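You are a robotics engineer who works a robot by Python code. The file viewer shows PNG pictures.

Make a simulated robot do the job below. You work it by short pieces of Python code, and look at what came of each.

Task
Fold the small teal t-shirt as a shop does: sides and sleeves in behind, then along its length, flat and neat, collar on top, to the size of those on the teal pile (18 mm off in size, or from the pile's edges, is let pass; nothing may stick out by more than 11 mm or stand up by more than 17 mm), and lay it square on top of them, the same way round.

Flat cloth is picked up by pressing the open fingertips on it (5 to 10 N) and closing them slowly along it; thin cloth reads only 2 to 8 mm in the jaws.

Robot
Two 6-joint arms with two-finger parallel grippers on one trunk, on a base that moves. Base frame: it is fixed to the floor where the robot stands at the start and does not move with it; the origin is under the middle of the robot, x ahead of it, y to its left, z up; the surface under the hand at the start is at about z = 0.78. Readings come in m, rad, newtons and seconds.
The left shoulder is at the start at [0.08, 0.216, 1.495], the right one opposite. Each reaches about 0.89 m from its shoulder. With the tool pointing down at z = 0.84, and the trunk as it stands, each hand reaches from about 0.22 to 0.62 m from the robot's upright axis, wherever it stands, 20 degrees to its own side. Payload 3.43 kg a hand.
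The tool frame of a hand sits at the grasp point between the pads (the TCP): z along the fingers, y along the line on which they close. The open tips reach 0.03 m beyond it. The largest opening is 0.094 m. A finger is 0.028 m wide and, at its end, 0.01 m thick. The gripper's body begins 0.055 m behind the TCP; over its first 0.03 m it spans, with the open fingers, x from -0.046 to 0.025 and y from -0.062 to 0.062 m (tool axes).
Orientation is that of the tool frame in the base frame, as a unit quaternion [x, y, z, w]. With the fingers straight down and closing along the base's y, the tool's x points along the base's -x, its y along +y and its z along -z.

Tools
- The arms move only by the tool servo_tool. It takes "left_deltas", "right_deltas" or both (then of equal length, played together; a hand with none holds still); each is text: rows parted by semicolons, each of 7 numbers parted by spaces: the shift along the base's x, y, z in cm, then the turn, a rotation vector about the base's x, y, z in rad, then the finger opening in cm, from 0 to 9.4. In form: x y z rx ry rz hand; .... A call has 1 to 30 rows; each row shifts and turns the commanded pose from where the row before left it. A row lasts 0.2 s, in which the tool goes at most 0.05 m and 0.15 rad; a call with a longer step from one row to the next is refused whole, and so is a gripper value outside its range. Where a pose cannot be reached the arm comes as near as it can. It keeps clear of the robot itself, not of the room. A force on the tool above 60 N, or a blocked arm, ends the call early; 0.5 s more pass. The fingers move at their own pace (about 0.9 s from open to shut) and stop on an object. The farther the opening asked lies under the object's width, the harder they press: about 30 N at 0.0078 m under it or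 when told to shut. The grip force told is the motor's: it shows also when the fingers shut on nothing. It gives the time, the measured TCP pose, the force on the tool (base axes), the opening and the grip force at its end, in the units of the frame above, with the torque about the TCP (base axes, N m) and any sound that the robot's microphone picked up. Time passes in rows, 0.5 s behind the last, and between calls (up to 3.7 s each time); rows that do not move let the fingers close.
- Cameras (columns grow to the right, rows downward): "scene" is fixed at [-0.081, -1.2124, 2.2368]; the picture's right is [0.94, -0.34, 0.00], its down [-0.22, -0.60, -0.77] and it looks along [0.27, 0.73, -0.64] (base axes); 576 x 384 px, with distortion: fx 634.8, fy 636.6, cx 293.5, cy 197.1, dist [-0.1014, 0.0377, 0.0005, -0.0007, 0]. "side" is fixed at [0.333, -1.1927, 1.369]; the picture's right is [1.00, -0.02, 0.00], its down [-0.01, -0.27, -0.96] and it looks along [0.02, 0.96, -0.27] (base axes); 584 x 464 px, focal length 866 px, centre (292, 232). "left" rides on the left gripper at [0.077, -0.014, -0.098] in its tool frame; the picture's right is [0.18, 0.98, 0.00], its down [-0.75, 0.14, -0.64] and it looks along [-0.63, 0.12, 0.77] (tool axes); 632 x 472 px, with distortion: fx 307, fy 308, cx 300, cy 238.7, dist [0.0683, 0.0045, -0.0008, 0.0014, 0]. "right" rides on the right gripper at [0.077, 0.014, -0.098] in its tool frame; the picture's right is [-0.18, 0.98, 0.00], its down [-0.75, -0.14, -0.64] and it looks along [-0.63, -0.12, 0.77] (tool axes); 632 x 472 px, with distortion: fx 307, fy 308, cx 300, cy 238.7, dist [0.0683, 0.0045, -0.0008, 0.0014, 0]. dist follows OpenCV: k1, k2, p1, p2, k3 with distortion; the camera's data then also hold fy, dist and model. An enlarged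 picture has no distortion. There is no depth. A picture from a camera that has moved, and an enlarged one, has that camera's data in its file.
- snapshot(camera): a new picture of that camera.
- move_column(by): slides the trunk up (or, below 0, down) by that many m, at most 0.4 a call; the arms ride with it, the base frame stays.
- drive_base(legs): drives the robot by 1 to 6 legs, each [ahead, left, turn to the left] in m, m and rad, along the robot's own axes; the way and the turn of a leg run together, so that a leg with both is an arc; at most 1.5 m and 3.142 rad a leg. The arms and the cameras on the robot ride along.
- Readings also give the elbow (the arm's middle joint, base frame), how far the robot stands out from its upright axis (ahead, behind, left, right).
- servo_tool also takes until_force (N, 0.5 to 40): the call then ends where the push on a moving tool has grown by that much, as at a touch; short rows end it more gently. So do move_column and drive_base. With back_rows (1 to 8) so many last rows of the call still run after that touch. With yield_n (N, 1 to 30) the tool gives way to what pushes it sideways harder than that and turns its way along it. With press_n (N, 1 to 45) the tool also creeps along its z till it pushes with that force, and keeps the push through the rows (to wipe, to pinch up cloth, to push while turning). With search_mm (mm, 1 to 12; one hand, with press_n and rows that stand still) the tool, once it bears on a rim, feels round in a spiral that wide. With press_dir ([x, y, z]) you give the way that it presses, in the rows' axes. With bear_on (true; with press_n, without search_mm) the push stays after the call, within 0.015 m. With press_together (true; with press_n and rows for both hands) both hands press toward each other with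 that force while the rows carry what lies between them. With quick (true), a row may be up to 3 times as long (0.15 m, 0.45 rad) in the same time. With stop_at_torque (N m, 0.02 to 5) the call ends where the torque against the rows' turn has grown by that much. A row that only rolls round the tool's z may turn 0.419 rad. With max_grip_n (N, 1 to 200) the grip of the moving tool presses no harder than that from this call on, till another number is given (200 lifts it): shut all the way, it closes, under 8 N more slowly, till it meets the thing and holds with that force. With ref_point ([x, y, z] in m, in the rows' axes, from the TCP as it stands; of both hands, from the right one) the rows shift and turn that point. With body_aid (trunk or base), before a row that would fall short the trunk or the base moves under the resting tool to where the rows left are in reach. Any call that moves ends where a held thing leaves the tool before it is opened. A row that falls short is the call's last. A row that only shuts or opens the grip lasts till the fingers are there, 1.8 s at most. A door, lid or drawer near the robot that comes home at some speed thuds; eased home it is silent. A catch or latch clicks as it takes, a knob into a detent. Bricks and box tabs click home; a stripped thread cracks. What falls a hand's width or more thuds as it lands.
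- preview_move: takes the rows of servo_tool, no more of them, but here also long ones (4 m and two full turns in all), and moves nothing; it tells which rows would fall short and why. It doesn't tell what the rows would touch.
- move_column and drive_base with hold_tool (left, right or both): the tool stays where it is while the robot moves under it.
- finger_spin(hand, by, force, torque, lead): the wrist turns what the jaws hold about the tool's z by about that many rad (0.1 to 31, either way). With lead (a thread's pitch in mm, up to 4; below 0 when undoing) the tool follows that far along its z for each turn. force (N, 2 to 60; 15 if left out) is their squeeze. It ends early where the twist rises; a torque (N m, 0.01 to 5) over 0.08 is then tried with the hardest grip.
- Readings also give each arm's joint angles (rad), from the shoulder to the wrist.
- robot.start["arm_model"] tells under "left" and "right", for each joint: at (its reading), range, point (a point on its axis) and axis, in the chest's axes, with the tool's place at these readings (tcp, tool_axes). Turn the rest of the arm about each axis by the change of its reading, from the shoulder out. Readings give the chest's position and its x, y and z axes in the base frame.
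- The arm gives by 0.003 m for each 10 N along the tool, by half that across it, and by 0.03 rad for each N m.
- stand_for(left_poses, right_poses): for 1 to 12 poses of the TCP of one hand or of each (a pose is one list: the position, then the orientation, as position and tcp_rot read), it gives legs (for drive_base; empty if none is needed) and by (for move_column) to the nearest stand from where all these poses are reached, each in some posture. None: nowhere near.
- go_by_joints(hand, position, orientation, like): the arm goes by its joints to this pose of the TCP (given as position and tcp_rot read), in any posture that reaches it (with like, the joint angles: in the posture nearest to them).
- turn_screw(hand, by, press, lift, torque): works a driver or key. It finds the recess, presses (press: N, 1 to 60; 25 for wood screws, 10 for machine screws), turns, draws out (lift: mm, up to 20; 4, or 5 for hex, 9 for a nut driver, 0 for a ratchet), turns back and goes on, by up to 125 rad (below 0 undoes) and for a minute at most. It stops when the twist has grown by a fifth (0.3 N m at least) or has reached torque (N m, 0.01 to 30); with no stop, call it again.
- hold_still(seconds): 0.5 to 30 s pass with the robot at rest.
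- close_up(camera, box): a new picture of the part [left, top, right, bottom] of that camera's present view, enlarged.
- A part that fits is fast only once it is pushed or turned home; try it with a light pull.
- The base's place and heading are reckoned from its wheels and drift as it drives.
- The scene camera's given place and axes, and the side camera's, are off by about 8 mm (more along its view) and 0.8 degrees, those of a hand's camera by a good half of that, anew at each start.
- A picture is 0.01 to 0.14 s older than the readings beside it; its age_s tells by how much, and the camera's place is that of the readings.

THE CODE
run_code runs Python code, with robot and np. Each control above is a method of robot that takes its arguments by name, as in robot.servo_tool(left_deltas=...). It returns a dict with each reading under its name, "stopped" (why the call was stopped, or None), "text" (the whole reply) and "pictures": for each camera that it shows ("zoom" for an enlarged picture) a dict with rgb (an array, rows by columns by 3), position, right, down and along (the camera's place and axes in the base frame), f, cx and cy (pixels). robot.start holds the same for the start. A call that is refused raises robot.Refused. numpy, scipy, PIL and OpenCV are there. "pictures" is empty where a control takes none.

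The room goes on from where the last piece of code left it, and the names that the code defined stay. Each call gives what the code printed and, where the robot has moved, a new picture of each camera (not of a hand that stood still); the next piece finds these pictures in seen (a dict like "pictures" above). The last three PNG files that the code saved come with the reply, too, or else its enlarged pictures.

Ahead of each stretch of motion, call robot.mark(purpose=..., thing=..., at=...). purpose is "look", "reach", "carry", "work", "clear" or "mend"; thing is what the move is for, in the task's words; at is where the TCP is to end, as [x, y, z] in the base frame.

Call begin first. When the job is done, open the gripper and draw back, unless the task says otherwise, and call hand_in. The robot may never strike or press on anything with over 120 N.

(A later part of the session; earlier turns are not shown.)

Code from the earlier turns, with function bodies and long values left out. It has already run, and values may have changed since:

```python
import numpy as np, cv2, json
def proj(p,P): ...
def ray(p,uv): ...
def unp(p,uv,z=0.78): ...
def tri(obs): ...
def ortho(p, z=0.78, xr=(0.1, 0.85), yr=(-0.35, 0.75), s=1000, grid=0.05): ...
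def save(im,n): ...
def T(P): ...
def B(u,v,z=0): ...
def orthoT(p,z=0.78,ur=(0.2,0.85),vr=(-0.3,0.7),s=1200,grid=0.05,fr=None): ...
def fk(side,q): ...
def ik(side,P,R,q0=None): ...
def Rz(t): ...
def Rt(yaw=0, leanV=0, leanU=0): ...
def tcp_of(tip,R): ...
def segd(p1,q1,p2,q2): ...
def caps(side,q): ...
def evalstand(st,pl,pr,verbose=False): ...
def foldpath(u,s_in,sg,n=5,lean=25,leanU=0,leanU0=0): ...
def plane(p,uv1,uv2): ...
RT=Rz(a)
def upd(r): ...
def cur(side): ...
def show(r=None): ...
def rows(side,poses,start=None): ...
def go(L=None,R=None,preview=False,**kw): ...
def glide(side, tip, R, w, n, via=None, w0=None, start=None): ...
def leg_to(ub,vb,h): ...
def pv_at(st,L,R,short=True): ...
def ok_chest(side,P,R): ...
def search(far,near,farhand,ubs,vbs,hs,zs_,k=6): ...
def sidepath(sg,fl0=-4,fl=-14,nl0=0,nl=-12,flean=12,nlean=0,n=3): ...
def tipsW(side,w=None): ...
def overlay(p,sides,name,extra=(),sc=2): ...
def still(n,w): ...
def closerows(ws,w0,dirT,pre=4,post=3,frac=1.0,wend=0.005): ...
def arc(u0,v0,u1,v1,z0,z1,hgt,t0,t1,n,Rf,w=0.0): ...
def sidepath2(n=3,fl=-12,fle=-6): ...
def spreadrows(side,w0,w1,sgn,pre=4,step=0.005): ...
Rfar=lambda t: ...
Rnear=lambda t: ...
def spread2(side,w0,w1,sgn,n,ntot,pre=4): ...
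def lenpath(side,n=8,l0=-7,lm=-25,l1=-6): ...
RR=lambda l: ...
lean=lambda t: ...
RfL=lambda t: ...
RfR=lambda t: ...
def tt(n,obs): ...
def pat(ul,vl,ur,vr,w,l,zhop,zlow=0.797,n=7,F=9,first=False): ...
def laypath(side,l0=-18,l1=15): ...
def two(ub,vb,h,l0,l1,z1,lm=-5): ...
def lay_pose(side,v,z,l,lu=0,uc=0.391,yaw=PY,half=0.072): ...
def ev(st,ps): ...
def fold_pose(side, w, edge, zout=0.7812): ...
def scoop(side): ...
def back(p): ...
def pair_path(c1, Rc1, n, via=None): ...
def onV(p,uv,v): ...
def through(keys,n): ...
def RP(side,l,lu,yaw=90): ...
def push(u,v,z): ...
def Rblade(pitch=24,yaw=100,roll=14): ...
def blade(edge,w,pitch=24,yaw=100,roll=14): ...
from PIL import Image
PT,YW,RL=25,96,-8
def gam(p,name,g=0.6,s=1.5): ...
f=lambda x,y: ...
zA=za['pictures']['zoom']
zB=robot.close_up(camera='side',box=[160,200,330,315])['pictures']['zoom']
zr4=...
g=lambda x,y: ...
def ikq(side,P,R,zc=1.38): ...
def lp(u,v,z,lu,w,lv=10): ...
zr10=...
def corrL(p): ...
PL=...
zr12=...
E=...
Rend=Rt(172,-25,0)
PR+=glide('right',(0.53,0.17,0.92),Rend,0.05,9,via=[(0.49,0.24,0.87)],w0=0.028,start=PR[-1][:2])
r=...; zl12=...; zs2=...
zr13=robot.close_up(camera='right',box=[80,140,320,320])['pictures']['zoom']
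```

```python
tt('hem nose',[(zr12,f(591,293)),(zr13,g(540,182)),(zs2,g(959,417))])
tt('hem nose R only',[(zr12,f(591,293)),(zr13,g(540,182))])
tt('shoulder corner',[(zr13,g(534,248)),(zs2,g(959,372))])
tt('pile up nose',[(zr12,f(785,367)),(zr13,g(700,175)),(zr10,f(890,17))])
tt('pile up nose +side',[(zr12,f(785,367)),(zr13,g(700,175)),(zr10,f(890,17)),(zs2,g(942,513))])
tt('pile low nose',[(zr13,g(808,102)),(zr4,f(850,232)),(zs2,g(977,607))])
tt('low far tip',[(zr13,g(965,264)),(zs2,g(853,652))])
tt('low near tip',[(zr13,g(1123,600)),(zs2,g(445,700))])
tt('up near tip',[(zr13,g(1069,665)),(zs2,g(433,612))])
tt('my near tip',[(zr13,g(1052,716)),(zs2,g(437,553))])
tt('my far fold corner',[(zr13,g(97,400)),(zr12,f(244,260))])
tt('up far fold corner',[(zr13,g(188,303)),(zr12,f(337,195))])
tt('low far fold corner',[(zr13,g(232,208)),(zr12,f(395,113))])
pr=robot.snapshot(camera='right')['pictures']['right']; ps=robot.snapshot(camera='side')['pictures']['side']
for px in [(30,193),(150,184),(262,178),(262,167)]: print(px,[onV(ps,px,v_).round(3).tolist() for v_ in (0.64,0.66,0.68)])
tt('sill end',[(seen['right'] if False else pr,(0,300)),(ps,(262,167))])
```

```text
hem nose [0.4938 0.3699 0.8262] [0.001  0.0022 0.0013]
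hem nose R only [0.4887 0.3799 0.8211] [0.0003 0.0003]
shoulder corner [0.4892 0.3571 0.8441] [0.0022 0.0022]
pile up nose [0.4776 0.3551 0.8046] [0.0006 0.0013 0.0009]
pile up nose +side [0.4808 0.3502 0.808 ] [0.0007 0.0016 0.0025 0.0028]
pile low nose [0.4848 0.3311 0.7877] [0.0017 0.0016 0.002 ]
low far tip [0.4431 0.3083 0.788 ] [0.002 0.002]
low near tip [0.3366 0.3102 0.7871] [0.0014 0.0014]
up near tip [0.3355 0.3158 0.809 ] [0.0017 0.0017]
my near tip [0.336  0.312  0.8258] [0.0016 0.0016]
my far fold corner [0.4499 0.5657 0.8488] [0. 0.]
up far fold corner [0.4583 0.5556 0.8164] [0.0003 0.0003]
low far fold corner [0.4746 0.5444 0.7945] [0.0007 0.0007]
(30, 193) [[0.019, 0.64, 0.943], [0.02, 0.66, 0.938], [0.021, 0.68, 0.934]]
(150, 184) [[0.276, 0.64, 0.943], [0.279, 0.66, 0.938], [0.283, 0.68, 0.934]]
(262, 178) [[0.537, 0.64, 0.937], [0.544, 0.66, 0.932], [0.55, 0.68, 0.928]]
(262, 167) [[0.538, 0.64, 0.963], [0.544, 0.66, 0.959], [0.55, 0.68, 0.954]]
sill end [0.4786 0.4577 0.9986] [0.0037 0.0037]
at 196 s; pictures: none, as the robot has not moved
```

```python
hemR=[(540,182),(480,193),(440,217),(400,232),(340,250),(290,270),(230,305),(190,330),(130,355)]
topR=[(534,248),(490,266),(420,294),(380,313),(320,325),(260,345),(200,360),(150,368)]
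hemL=[(649,478),(650,410),(620,320),(600,200),(583,100),(572,0)]
topL=[(618,563),(585,420),(545,320),(520,200),(490,100),(468,0)]
vs=np.array([0.375,0.39,0.41,0.43,0.45,0.47,0.5,0.53,0.56])
def curve(p,pts,sc,z):
    P=np.array([T(unp(p,(x/sc,y/sc),z)) for x,y in pts]); return np.interp(vs,P[:,1],P[:,0],left=np.nan,right=np.nan)
np.set_printoptions(linewidth=160)
print('V      ',vs)
for z in (0.822,0.828,0.834): print('hem',z,'R',curve(zr13,hemR,2,z).round(4),'\n          L',curve(zl12,hemL,1.5,z).round(4))
for z in (0.838,0.844,0.85): print('top',z,'R',curve(zr13,topR,2,z).round(4),'\n          L',curve(zl12,topL,1.5,z).round(4))
print(T(zr13['position']),T(zl12['position']))
def handcam(side,tip,R):
    m={'left':([0.077,-0.014,-0.098],[0.18,0.98,0],[-0.75,0.14,-0.64],[-0.63,0.12,0.77]),'right':([0.077,0.014,-0.098],[-0.18,0.98,0],[-0.75,-0.14,-0.64],[-0.63,-0.12,0.77])}[side]
    Rb=RT@R; p=RT@tcp_of(tip,R); n=lambda v:Rb@(np.array(v)/np.linalg.norm(v))
    return dict(position=p+Rb@np.array(m[0]),right=n(m[1]),down=n(m[2]),along=n(m[3]),f=307.,fy=308.,cx=300.,cy=238.7,dist=np.array([0.0683,0.0045,-0.0008,0.0014,0]))
c=handcam('right',(0.4777,0.3636,0.8481),Rblade(PT,YW,RL))
tt('sill top',[(c,(38,45)),(ps,(262,167))]); tt('sill bottom',[(c,(72,30)),(ps,(262,178))])
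print(np.round([T(unp(ps,(368,226),0.78)),T(unp(ps,(140,247),0.78))],3))
```

```text
V       [0.375 0.39  0.41  0.43  0.45  0.47  0.5   0.53  0.56 ]
hem 0.822 R [   nan 0.4883 0.4845 0.4802 0.4772 0.4739 0.4672 0.4593 0.4515] 
          L [0.4958 0.4957 0.4899 0.4867 0.4838    nan    nan    nan    nan]
hem 0.828 R [0.4921 0.491  0.4856 0.4822 0.4794 0.4756 0.4681 0.46   0.4532] 
          L [   nan 0.4967 0.4923 0.4884 0.4855 0.4836    nan    nan    nan]
hem 0.834 R [0.4949 0.4919 0.4875 0.4845 0.4811 0.4768 0.4689 0.461  0.4548] 
          L [   nan 0.4977 0.4947 0.4902 0.4873 0.4852    nan    nan    nan]
top 0.838 R [0.4821 0.4788 0.4744 0.4696 0.4666 0.4637 0.4585 0.4544    nan] 
          L [0.4881 0.4859 0.4811 0.477  0.474  0.471     nan    nan    nan]
top 0.844 R [0.484  0.4807 0.4762 0.472  0.4696 0.4659 0.4612 0.4578    nan] 
          L [0.4904 0.4881 0.4841 0.4792 0.4766 0.4733    nan    nan    nan]
top 0.85 R [0.4859 0.4826 0.4777 0.475  0.4718 0.4683 0.4641    nan    nan] 
          L [0.4926 0.4904 0.4871 0.4814 0.4791 0.4756    nan    nan    nan]
[0.6034 0.093  1.026 ] [0.5222 0.5208 0.9881]
sill top [0.5436 0.6601 0.9581] [0.0007 0.0007]
sill bottom [0.5457 0.6708 0.9281] [0.0022 0.0022]
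[[0.834 0.69  0.78 ]
 [0.257 0.703 0.78 ]]
at 196 s; pictures: none, as the robot has not moved
```

```python
print('side silhouette before the slide')
for px in [(80,106),(150,109),(230,103),(290,90),(325,85),(340,100)]:
    print(px,[onV(zs2,px,v_).round(4)[[0,2]].tolist() for v_ in (0.54,0.55,0.56)])
print('now'); 
for px in [(25,208),(60,205),(150,210),(300,208)]:
    print(px,[onV(zs2,g(*px),v_).round(4)[[0,2]].tolist() for v_ in (0.545,0.555,0.565)])
print('right cam silhouette')
for px in [(95,402),(110,440),(180,490),(260,565),(350,665),(440,780)]:
    print(px,[onV(zr13,g(*px),v_).round(4)[[0,2]].tolist() for v_ in (0.55,0.56,0.57)])
zr14=robot.close_up(camera='right',box=[90,180,230,300])['pictures']['zoom']; gam(zr14,'a.png',0.7,2)
```

```text
side silhouette before the slide
(80, 106) [[0.319, 0.8529], [0.3212, 0.85], [0.3234, 0.8471]]
(150, 109) [[0.3587, 0.8473], [0.3611, 0.8443], [0.3635, 0.8414]]
(230, 103) [[0.405, 0.8463], [0.4077, 0.8433], [0.4103, 0.8404]]
(290, 90) [[0.4403, 0.8505], [0.4432, 0.8476], [0.446, 0.8447]]
(325, 85) [[0.461, 0.8515], [0.464, 0.8486], [0.467, 0.8457]]
(340, 100) [[0.4698, 0.8418], [0.4728, 0.8388], [0.4758, 0.8359]]
now
(25, 208) [[0.2823, 0.8562], [0.2842, 0.8534], [0.2862, 0.8505]]
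(60, 205) [[0.2921, 0.8562], [0.2941, 0.8533], [0.2961, 0.8504]]
(150, 210) [[0.3173, 0.8523], [0.3195, 0.8494], [0.3216, 0.8465]]
(300, 208) [[0.36, 0.8487], [0.3624, 0.8458], [0.3648, 0.8429]]
right cam silhouette
(95, 402) [[0.4549, 0.8554], [0.4517, 0.8517], [0.4484, 0.848]]
(110, 440) [[0.445, 0.8593], [0.4416, 0.8556], [0.4381, 0.852]]
(180, 490) [[0.4229, 0.8547], [0.4189, 0.851], [0.415, 0.8472]]
(260, 565) [[0.3916, 0.8525], [0.387, 0.8487], [0.3823, 0.8449]]
(350, 665) [[0.3493, 0.8529], [0.3437, 0.8491], [0.3381, 0.8453]]
(440, 780) [[0.2984, 0.8566], [0.2917, 0.8529], [0.285, 0.8492]]
a.png (1264, 944)
at 196 s; pictures: a.png
```

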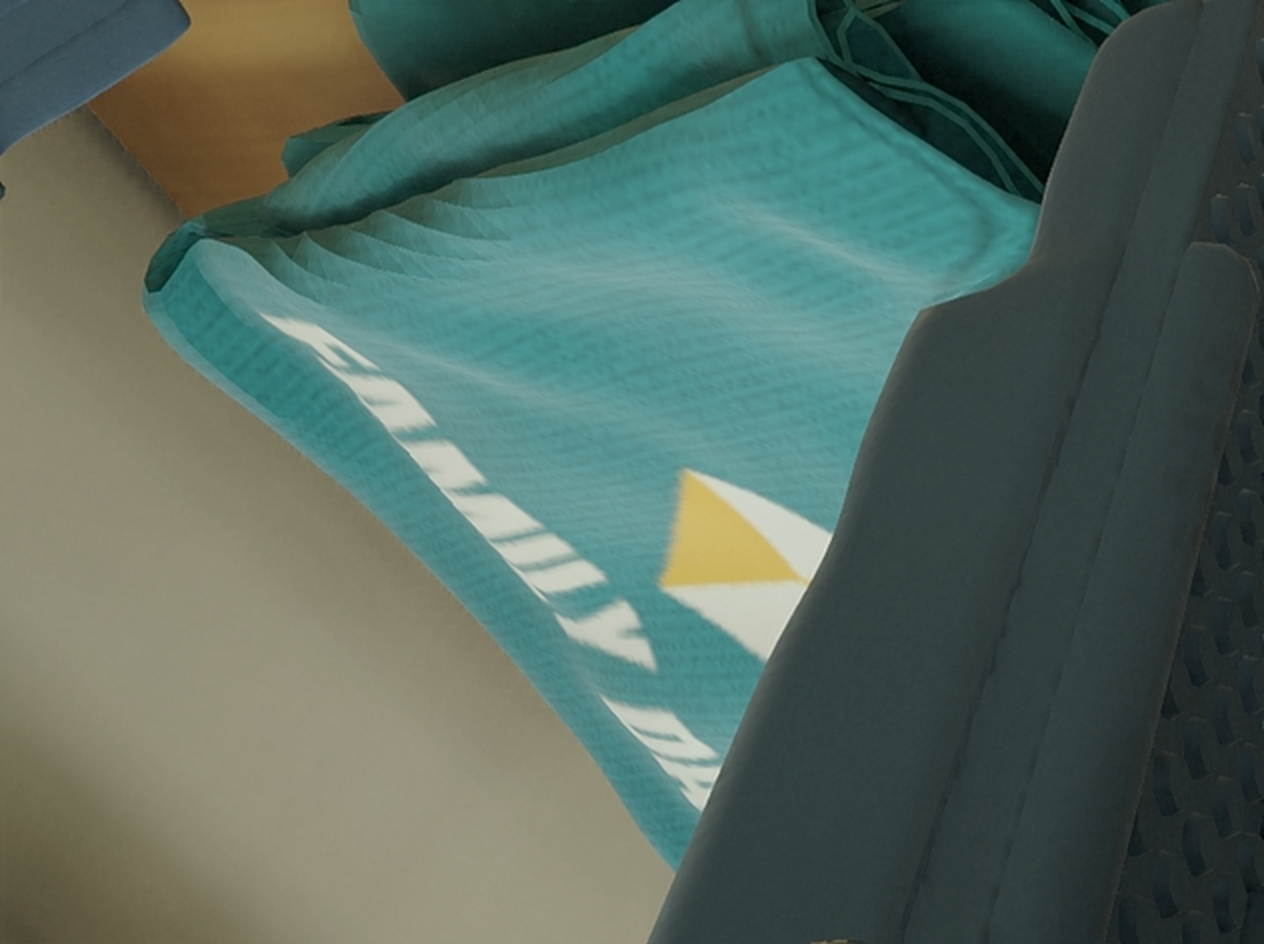

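```python
def yawpath(side,pts,yaws,lvs,w0,w1,n):
    C=np.array(pts,float); out=[]
    for i in range(1,n+1):
        t=i/n; s=0.5*t+0.5*(3*t*t-2*t**3); Q=C.copy()
        while len(Q)>1: Q=(1-s)*Q[:-1]+s*Q[1:]
        R=Rt(yaws[0]+(yaws[1]-yaws[0])*t,lvs[0]+(lvs[1]-lvs[0])*s,0); out.append((tcp_of(Q[0],R),R,w0+(w1-w0)*s))
    return out
PL=yawpath('left',[(0.5344,0.42,0.88),(0.50,0.47,0.895),(0.40,0.52,0.895),(0.372,0.590,0.882)],(-90,95),(12,-3),0,0.085,23)
# highest V reached by the camera and by the ends of the rail
for nm,off in dict(cam=(0.10,-0.014,-0.098),rail1=(0.02,0.062,-0.06),rail2=(-0.025,-0.062,-0.06),rail3=(-0.025,0.062,-0.06),motor=(-0.046,0.02,-0.08),motor2=(-0.046,-0.02,-0.08)).items():
    print(nm,max((p+R@np.array(off))[1] for p,R,w in PL).round(3))
robot.mark(purpose='mend',thing='teal pile',at=list(B(*PL[-1][0])))
r=go(PL,None,preview=True)
if 'every row' in r['text']:
    r=go(PL,None)
    pl=robot.snapshot(camera='left')['pictures']['left']; gam(pl,'b.png',0.7,2)
```

```text
cam 0.545
rail1 0.576
rail2 0.616
rail3 0.613
motor 0.628
motor2 0.632
every row is in reach
stopped: None
left tip [0.3717 0.5904 0.8814] z [-0.     0.056 -0.998] y [-0.996 -0.087 -0.004] F [-0.4  0.8  1.5] w 0.086 g 0.0
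right tip [0.53   0.1702 0.92  ] z [-0.     0.422 -0.907] y [-0.142 -0.898 -0.417] F [ 0.4 -2.6  0. ] w 0.05 g 0.1
base [0.0181, 0.0496, 0.852] chest [0.0191, 0.0536, 1.3801] t 201.4
b.png (1264, 944)
at 201 s; pictures: scene, left, side, b.png
```

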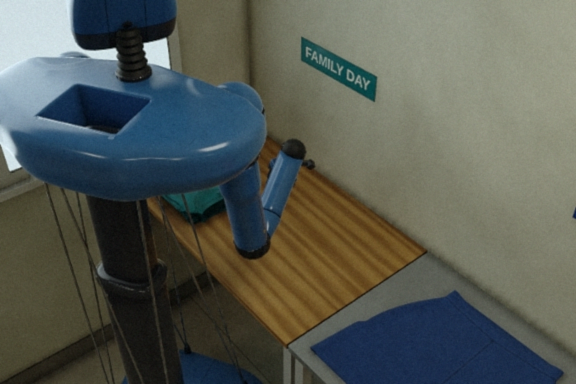

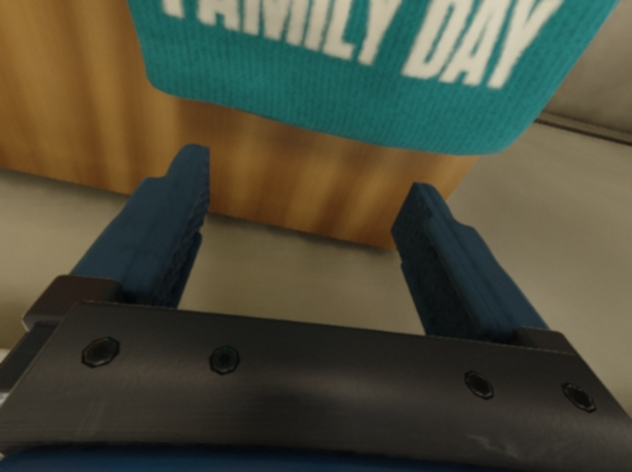

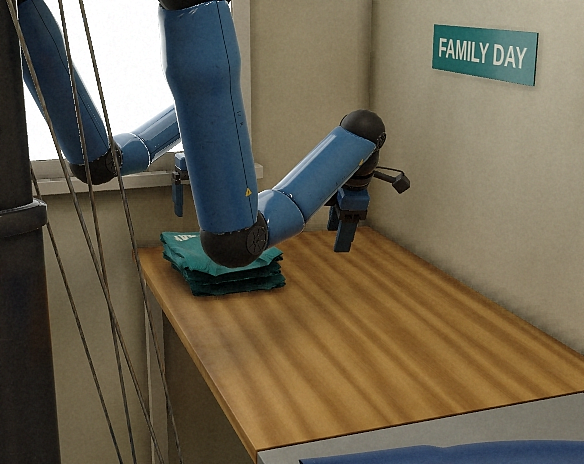

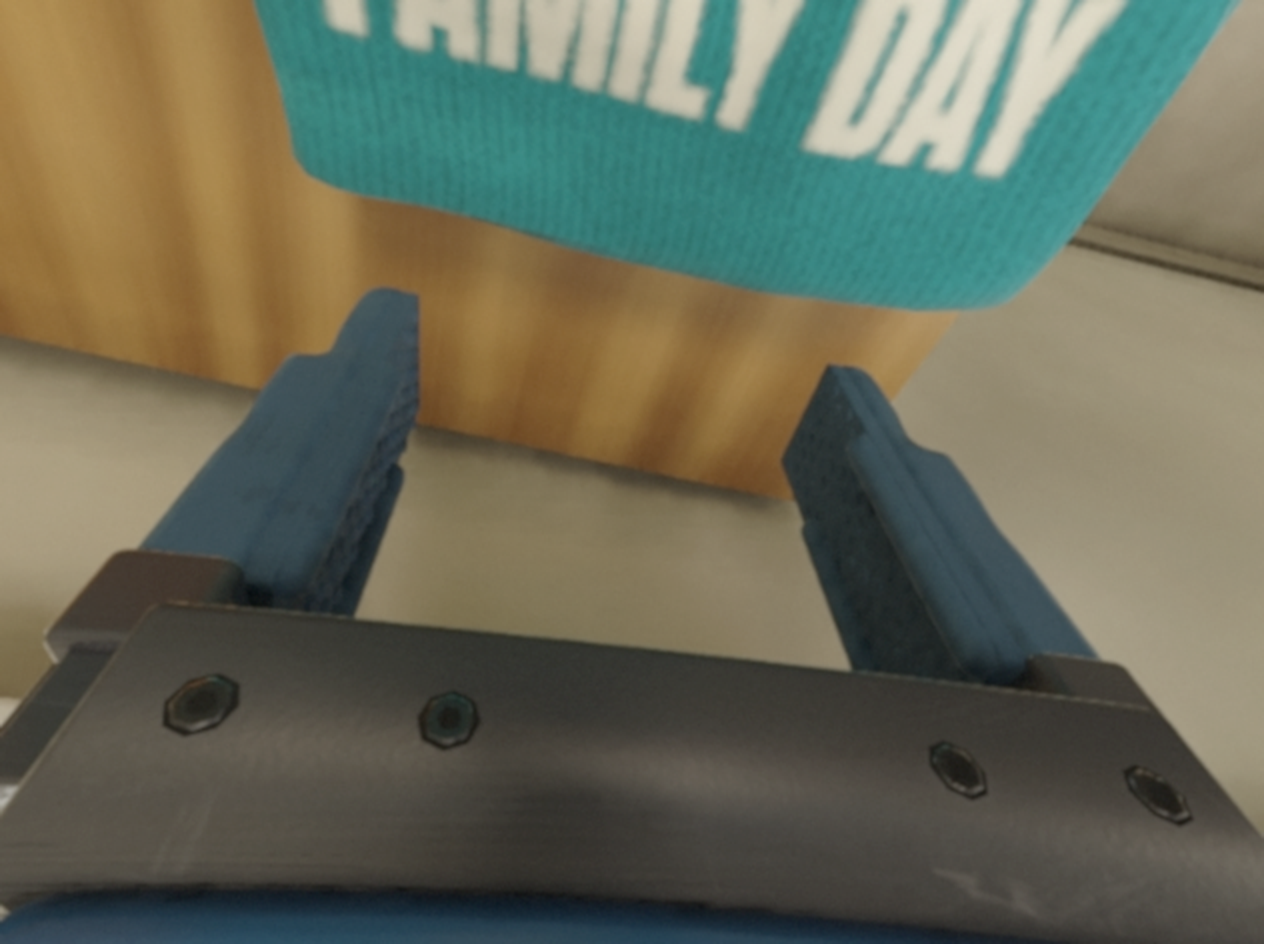

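```python
for z in (0.838,0.845):
    print(z,[T(unp(pl,g(*px),z)).round(4)[:2].tolist() for px in [(258,0),(300,165),(360,195),(450,215),(600,255),(750,290),(920,310),(1000,302),(1070,240),(1238,0)]])
p,R=cur('left'); tp=p+0.03*R[:,2]
for s in (-1,1):
    for sx in (-1,1):
        c=tp+s*R[:,1]*0.043+sx*R[:,0]*0.012; print(s,sx,c.round(4),(proj(pl,B(*c))*2).round(0))
# pile corners in the side picture, before the slide (zA) and now (zB)
print('before',[onV(zA,px,v_).round(4).tolist() for px,v_ in [((33,218),0.55),((52,264),0.55),((196,330),0.305),((200,365),0.305),((383,348),0.305)]])
print('now',[onV(zB,px,v_).round(4).tolist() for px,v_ in [((10,213),0.56),((39,259),0.555),((191,324),0.315),((195,362),0.31),((376,341),0.315)]])
```

```text
0.838 [[0.4603, 0.5462], [0.4548, 0.5764], [0.4408, 0.5792], [0.4183, 0.5776], [0.3778, 0.5767], [0.3341, 0.575], [0.2852, 0.5682], [0.2658, 0.5607], [0.2613, 0.5421], [0.2683, 0.4962]]
0.845 [[0.4576, 0.5445], [0.4522, 0.5735], [0.4388, 0.5762], [0.4173, 0.5746], [0.3785, 0.5738], [0.3367, 0.5722], [0.2898, 0.5656], [0.2713, 0.5584], [0.2669, 0.5406], [0.2736, 0.4967]]
-1 -1 [0.4135 0.606  0.8823] [424. 406.]
-1 1 [0.4156 0.5822 0.881 ] [424. 315.]
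1 -1 [0.3278 0.5986 0.8819] [760. 457.]
1 1 [0.3299 0.5747 0.8806] [796. 378.]
before [[0.2953, 0.55, 0.8053], [0.3063, 0.55, 0.7734], [0.3362, 0.305, 0.8068], [0.338, 0.305, 0.7856], [0.4474, 0.305, 0.7824]]
now [[0.2827, 0.56, 0.8071], [0.2991, 0.555, 0.776], [0.336, 0.315, 0.8071], [0.3364, 0.31, 0.7859], [0.4464, 0.315, 0.7835]]
at 201 s; pictures: none, as the robot has not moved
```

```python
def fp(u,v,z,yaw,lv,w=0.085):
    R=Rt(yaw,lv,0); return (tcp_of((u,v,z),R),R,w)
zr15=robot.close_up(camera='right',box=[80,140,320,320])['pictures']['zoom']
PL=[fp(0.370,0.596,0.872,95,-2),fp(0.368,0.601,0.855,95,-1),fp(0.367,0.602,0.835,95,0),fp(0.367,0.600,0.818,95,1),fp(0.367,0.595,0.809,95,4),fp(0.367,0.590,0.807,95,7),fp(0.367,0.585,0.807,95,10),fp(0.367,0.581,0.807,95,12),fp(0.368,0.577,0.807,94.7,13),fp(0.371,0.574,0.807,94,14),fp(0.373,0.572,0.807,93.6,15)]
for nm,off in dict(motor=(-0.046,0.02,-0.095),flange=(-0.04,0,-0.125)).items():
    print(nm,[((p+R@np.array(off))[1:].round(3).tolist()) for p,R,w in PL][2:])
robot.mark(purpose='mend',thing='teal pile',at=list(B(*PL[-1][0])))
r=go(PL,None,preview=True)
if 'every row' in r['text']:
    r=go(PL,None,until_force=9)
    zC=robot.close_up(camera='side',box=[160,200,330,315])['pictures']['zoom']
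    im=np.concatenate([zA['rgb'][120:400],zC['rgb'][120:400]],0); im=(255*(im/255.)**0.7).astype(np.uint8)
    Image.fromarray(im).resize((584*2,560*2),Image.LANCZOS).save('a.png')
    zr16=robot.close_up(camera='right',box=[80,140,320,320])['pictures']['zoom']; gam(zr16,'b.png',0.6,2)
```

```text
motor [[0.646, 0.96], [0.646, 0.942], [0.648, 0.931], [0.649, 0.926], [0.65, 0.922], [0.65, 0.92], [0.648, 0.919], [0.647, 0.918], [0.647, 0.916]]
flange [[0.642, 0.99], [0.643, 0.972], [0.646, 0.961], [0.648, 0.956], [0.651, 0.953], [0.652, 0.95], [0.651, 0.949], [0.65, 0.948], [0.651, 0.946]]
every row is in reach
stopped: None
left tip [0.3736 0.572  0.8078] z [-0.002 -0.259 -0.966] y [-0.998 -0.061  0.018] F [0.6 1.3 0.1] w 0.0848 g 0.1
right tip [0.53   0.1703 0.92  ] z [-0.     0.422 -0.907] y [-0.142 -0.898 -0.417] F [ 0.4 -2.6  0. ] w 0.05 g 0.1
base [0.0181, 0.0496, 0.852] chest [0.0189, 0.0538, 1.3801] t 206.3
b.png (1264, 944)
at 206 s; pictures: scene, left, side, a.png, b.png
```

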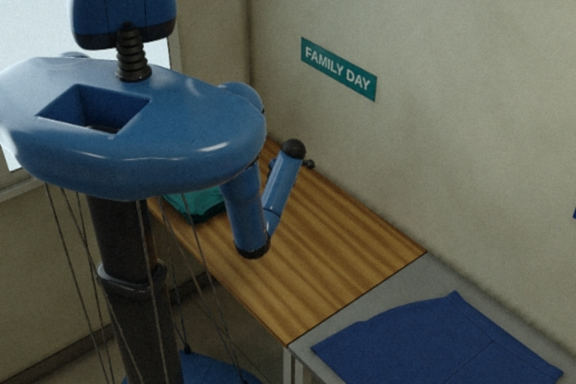

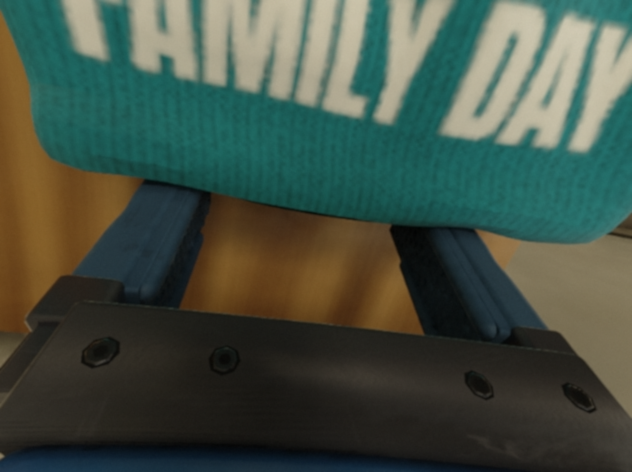

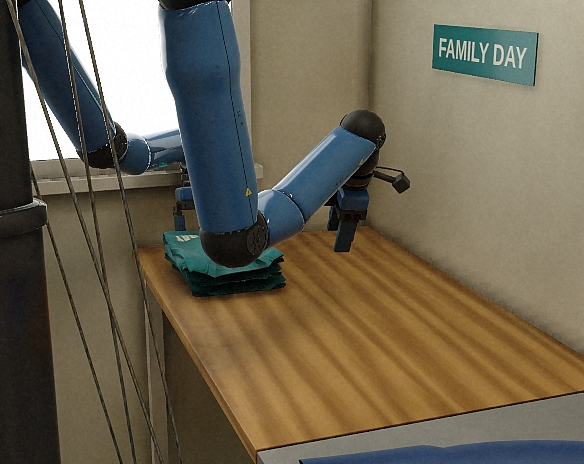

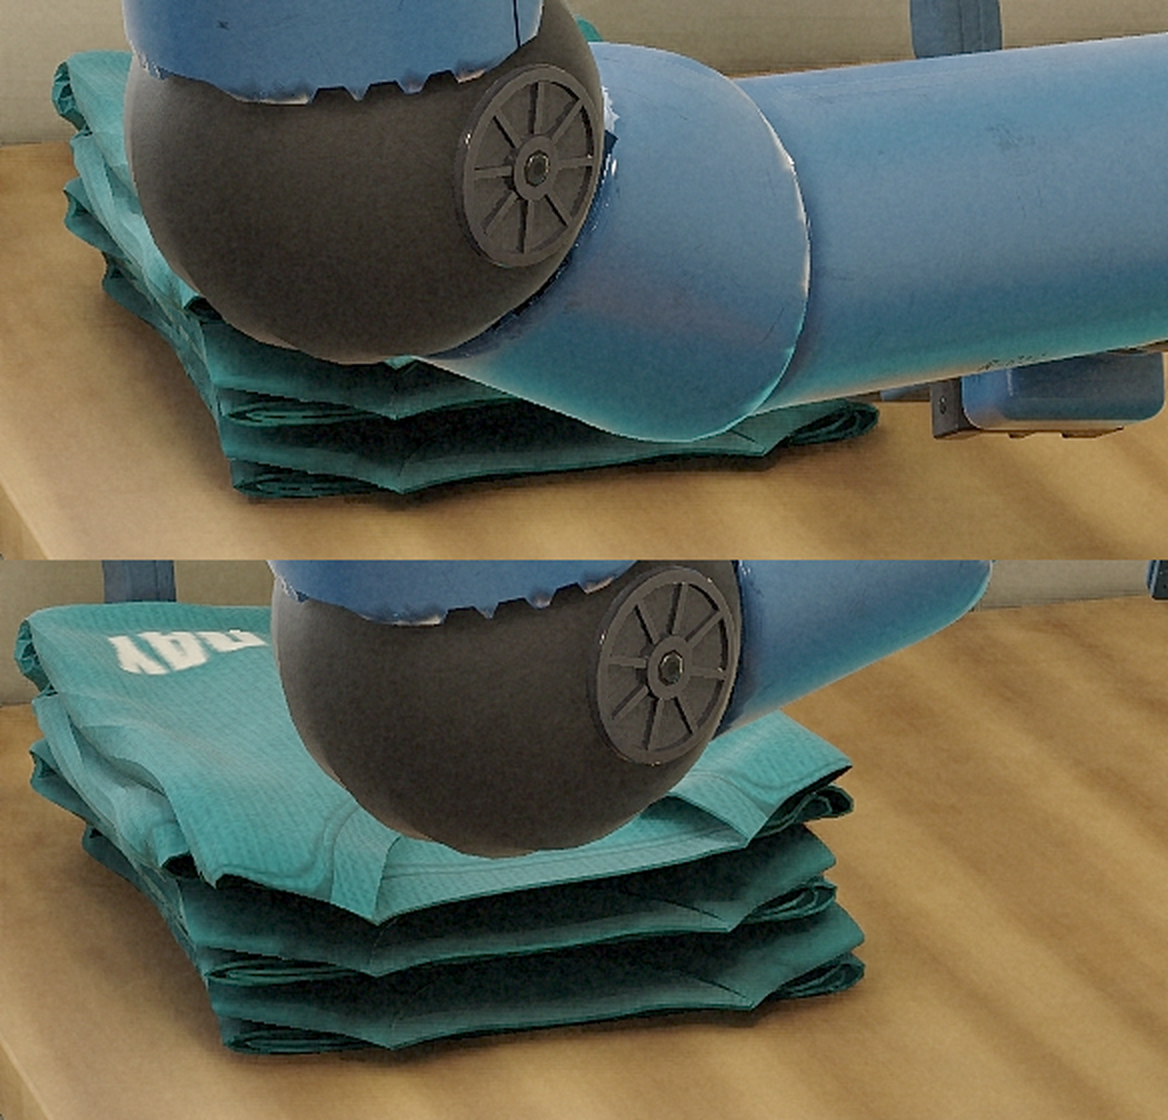

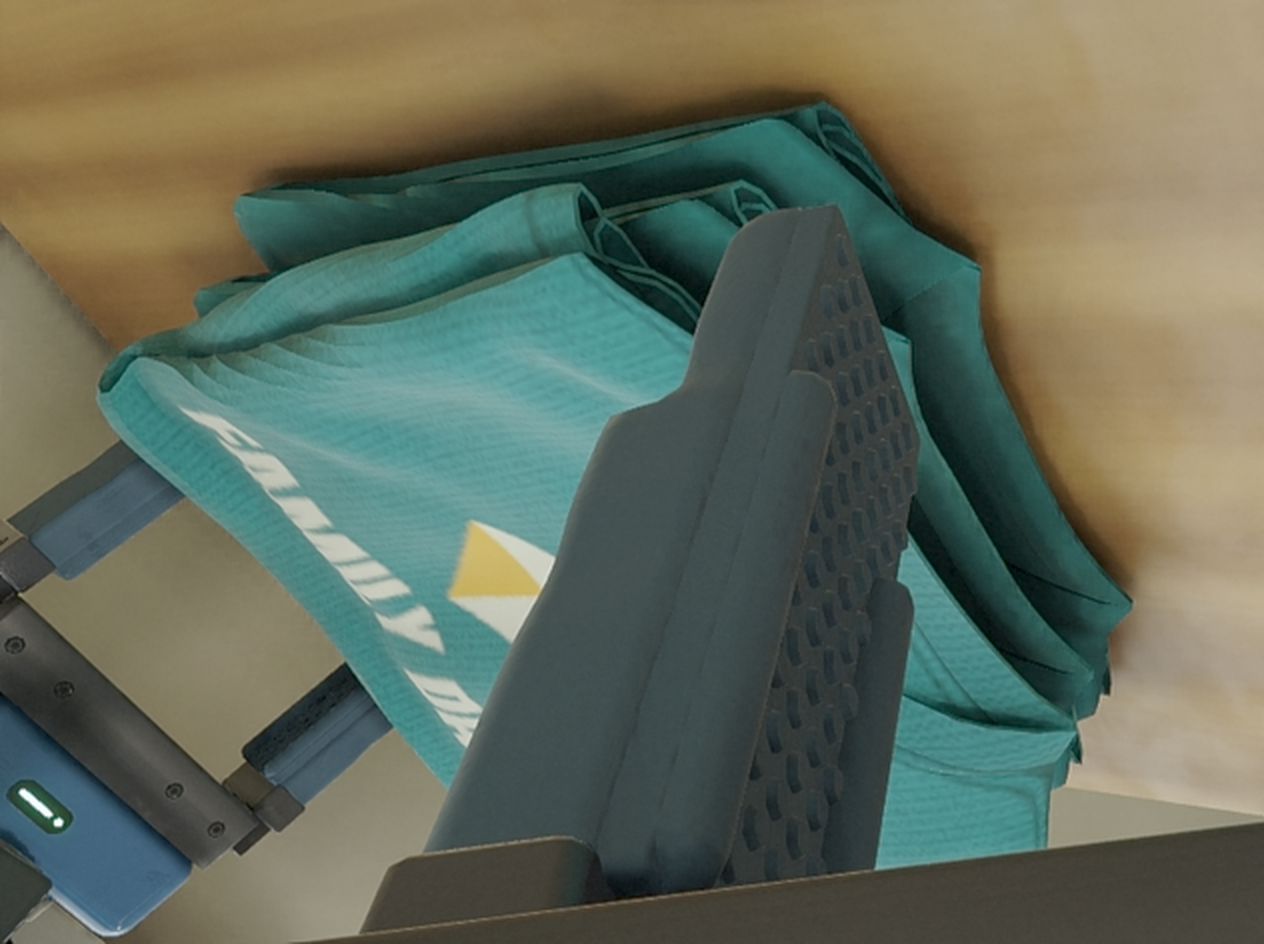

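```python
def dsp(n,p0,px0,p1,px1,z):
    A_=T(unp(p0,px0,z)); B_=T(unp(p1,px1,z)); print(n,A_[:2].round(4),B_[:2].round(4),'d',((B_-A_)[:2]*1000).round(1))
for n,p0,p1,z in [('up far nose',(700,175),(742,183),0.807),('low far nose',(808,102),(823,102),0.786),('low far tip',(965,264),(980,268),0.786),('low near tip',(1123,600),(1132,603),0.786),('up near tip',(1069,665),(1093,674),0.808),('my near tip',(1052,716),(1076,730),0.8255),('my shoulder',(534,248),(581,253),0.842),('my hem nose',(540,182),(578,184),0.826),('up far fold',(188,303),(197,293),0.816),('low far fold',(232,208),(236,205),0.794),('my far fold',(97,400),(100,394),0.849),('diamond',(440,600),(448,598),0.838)]:
    dsp(n,zr13,g(*p0),zr16,g(*p1),z)
print('relative to the start (side camera)')
for n,p0,p1,z in [('up near fold',(65,197),(32,760-560),0.812),('low near fold',(103,285),(83,843-560),0.787),('up near tip',(395,420),(378,975-560),0.807),('low near tip',(402,492),(390,1050-560),0.786),('low far tip',(765,455),(751,1008-560),0.786),('low far nose',(877,415),(863,968-560),0.787),('my near tip',(400,368),(379,922-560),0.825)]:
    dsp(n,zA,(p0[0]/2,p0[1]/2+120),zC,(p1[0]/2,p1[1]/2+120),z)
```

```text
up far nose [0.479  0.3503] [0.4761 0.3396] d [ -2.9 -10.7]
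low far nose [0.4821 0.3332] [0.4815 0.3288] d [-0.6 -4.3]
low far tip [0.4397 0.3125] [0.4383 0.3086] d [-1.4 -3.9]
low near tip [0.3336 0.3128] [0.3326 0.3101] d [-1.  -2.7]
up near tip [0.3319 0.319 ] [0.3293 0.3124] d [-2.6 -6.6]
my near tip [0.3332 0.3145] [0.3288 0.3089] d [-4.4 -5.6]
my shoulder [0.4859 0.3638] [0.484 0.351] d [ -1.9 -12.8]
my hem nose [0.4913 0.3726] [0.4899 0.3616] d [ -1.4 -11. ]
up far fold [0.4578 0.5563] [0.4608 0.5469] d [ 3.1 -9.4]
low far fold [0.4737 0.545 ] [0.4743 0.5412] d [ 0.6 -3.8]
my far fold [0.45   0.5652] [0.4522 0.5595] d [ 2.1 -5.7]
diamond [0.3668 0.5066] [0.3682 0.5009] d [ 1.4 -5.7]
relative to the start (side camera)
up near fold [0.2905 0.5279] [0.2801 0.5283] d [-10.4   0.4]
low near fold [0.2982 0.5122] [0.2927 0.5163] d [-5.5  4.1]
up near tip [0.3368 0.3042] [0.3334 0.3099] d [-3.4  5.7]
low near tip [0.3378 0.3021] [0.3351 0.3049] d [-2.8  2.7]
low far tip [0.4442 0.2965] [0.4423 0.3035] d [-1.9  7. ]
low far nose [0.4852 0.3154] [0.4833 0.3226] d [-1.8  7.2]
my near tip [0.3367 0.2966] [0.3325 0.3036] d [-4.2  7. ]
at 206 s; pictures: none, as the robot has not moved
```

```python
PL=[fp(0.3765,0.570,0.8075,93.2,15.5),fp(0.3795,0.5675,0.8075,92.7,16.3),fp(0.3825,0.565,0.8075,92.2,17),fp(0.3825,0.5655,0.8075,92.2,17),fp(0.3825,0.571,0.8078,92.2,15),fp(0.3825,0.580,0.810,92.2,11),fp(0.3825,0.587,0.820,92.2,6)]
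for nm,off in dict(motor=(-0.046,0.02,-0.095),flange=(-0.04,0,-0.125)).items():
    print(nm,max((p+R@np.array(off))[1] for p,R,w in PL).round(3))
robot.mark(purpose='mend',thing='teal pile',at=list(B(*PL[2][0])))
r=go(PL,None,preview=True)
if 'every row' in r['text']:
    r=go(PL,None,until_force=9)
    zD=robot.close_up(camera='side',box=[160,200,330,315])['pictures']['zoom']
    im=np.concatenate([zA['rgb'][120:400],zD['rgb'][120:400]],0); im=(255*(im/255.)**0.7).astype(np.uint8)
    Image.fromarray(im).resize((584*2,560*2),Image.LANCZOS).save('a.png')
    zr17=robot.close_up(camera='right',box=[80,140,320,320])['pictures']['zoom']; gam(zr17,'b.png',0.6,2)
```

```text
motor 0.648
flange 0.65
every row is in reach
stopped: None
left tip [0.3822 0.5871 0.8201] z [-0.001 -0.105 -0.994] y [-0.999 -0.041  0.005] F [ 0.   0.  -0.4] w 0.0848 g 0.0
right tip [0.53   0.1701 0.92  ] z [-0.     0.422 -0.907] y [-0.142 -0.898 -0.417] F [ 0.3 -2.4 -0.1] w 0.05 g 0.0
base [0.0181, 0.0496, 0.852] chest [0.0191, 0.0535, 1.3801] t 208.4
b.png (1264, 944)
at 208 s; pictures: scene, left, side, a.png, b.png
```

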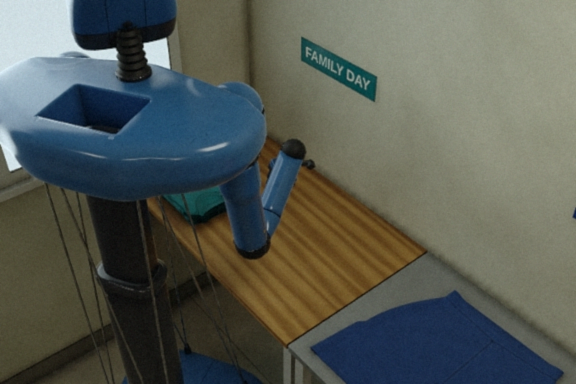

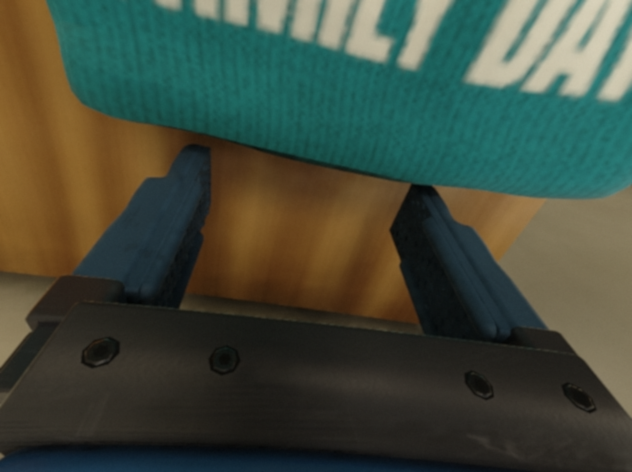

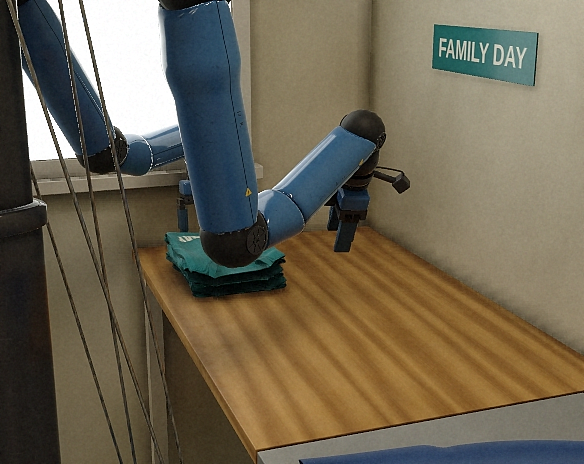

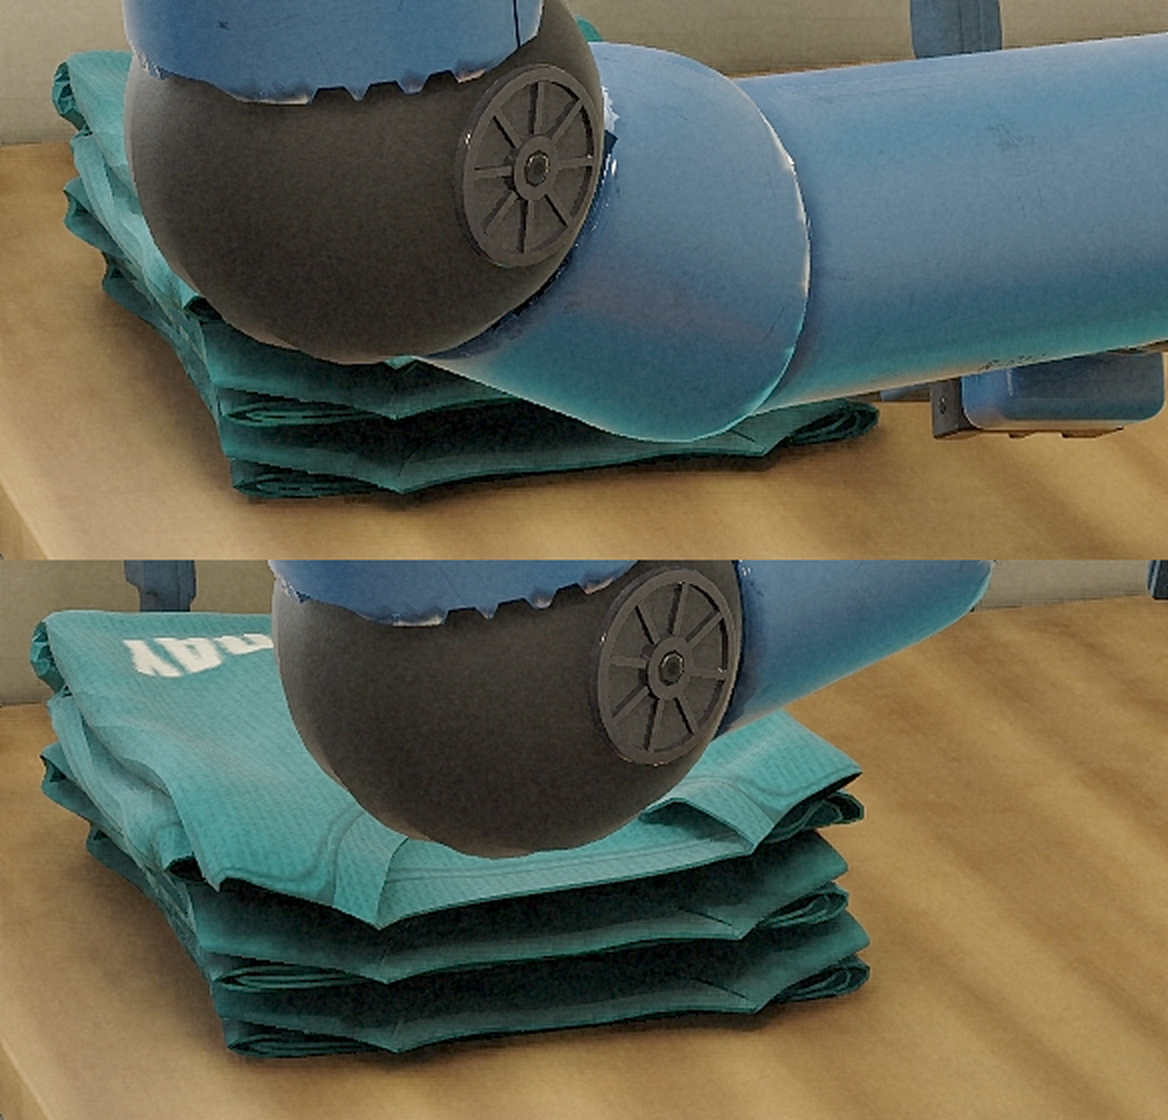

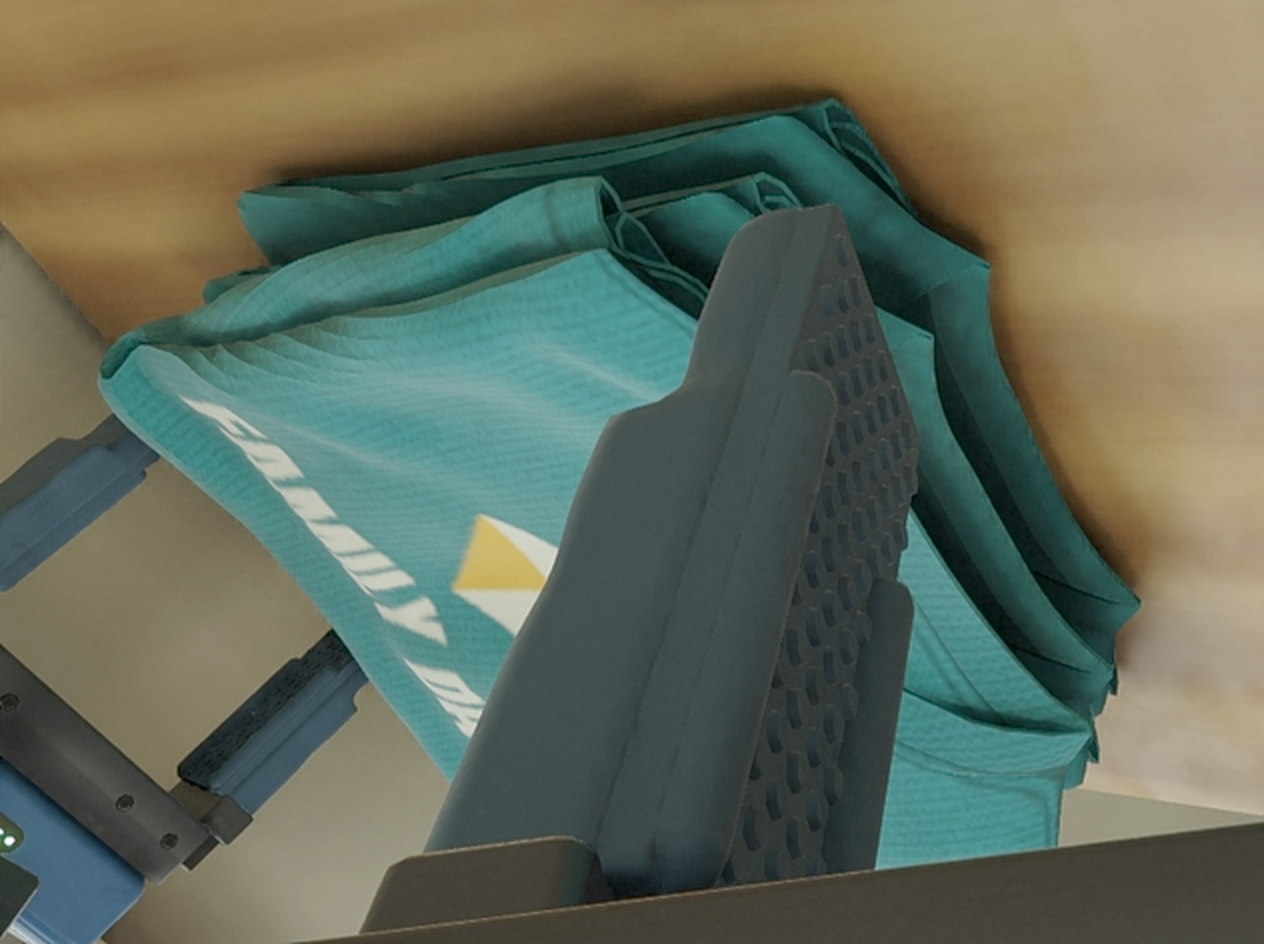

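```python
PL=glide('left',(0.385,0.352,0.895),Rt(91,0,0),0.036,12,via=[(0.3825,0.595,0.91),(0.383,0.58,0.90),(0.384,0.46,0.897)])
print([(p+0.03*R[:,2])[1:].round(3).tolist() for p,R,w in PL])
robot.mark(purpose='clear',thing='small teal t-shirt',at=list(B(*(PL[-1][0]+np.array([0,0,0.12])))))
r=go(PL,None,preview=True)
if 'every row' in r['text']:
    r=go(PL,None)
    pl1=robot.snapshot(camera='left')['pictures']['left']
    r=upd(robot.move_column(by=0.12)); show(r)
    pl2=robot.snapshot(camera='left')['pictures']['left']; gam(pl1,'a.png',0.75,2); gam(pl2,'b.png',0.75,2)
    zs3=robot.close_up(camera='side',box=[155,210,305,310])['pictures']['zoom']; gam(zs3,'c.png',0.75,2)
```

```text
[[0.588, 0.837], [0.588, 0.855], [0.585, 0.872], [0.577, 0.884], [0.563, 0.892], [0.54, 0.896], [0.51, 0.898], [0.476, 0.898], [0.439, 0.897], [0.404, 0.896], [0.374, 0.895], [0.352, 0.895]]
every row is in reach
stopped: None
left tip [0.3856 0.3512 0.8947] z [-0.004  0.002 -1.   ] y [-1.    -0.019  0.004] F [0.  1.  0.4] w 0.036 g 0.1
right tip [0.53   0.1699 0.9201] z [-0.     0.422 -0.907] y [-0.142 -0.898 -0.417] F [ 0.  -2.8 -0.2] w 0.05 g 0.0
base [0.0181, 0.0496, 0.852] chest [0.0192, 0.0532, 1.3801] t 211.2
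stopped: None
left tip [0.3854 0.352  1.0141] z [-0.003 -0.002 -1.   ] y [-1.    -0.019  0.003] F [0.5 0.5 1.2] w 0.036 g 0.0
right tip [0.5304 0.1699 1.0396] z [-0.     0.422 -0.907] y [-0.142 -0.898 -0.417] F [ 0.6 -1.5  0.2] w 0.05 g 0.0
base [0.0181, 0.0496, 0.852] chest [0.0191, 0.0536, 1.5002] t 213.2
a.png (1264, 944)
b.png (1264, 944)
c.png (1168, 928)
at 213 s; pictures: scene, right, left, side, a.png, b.png, c.png
```

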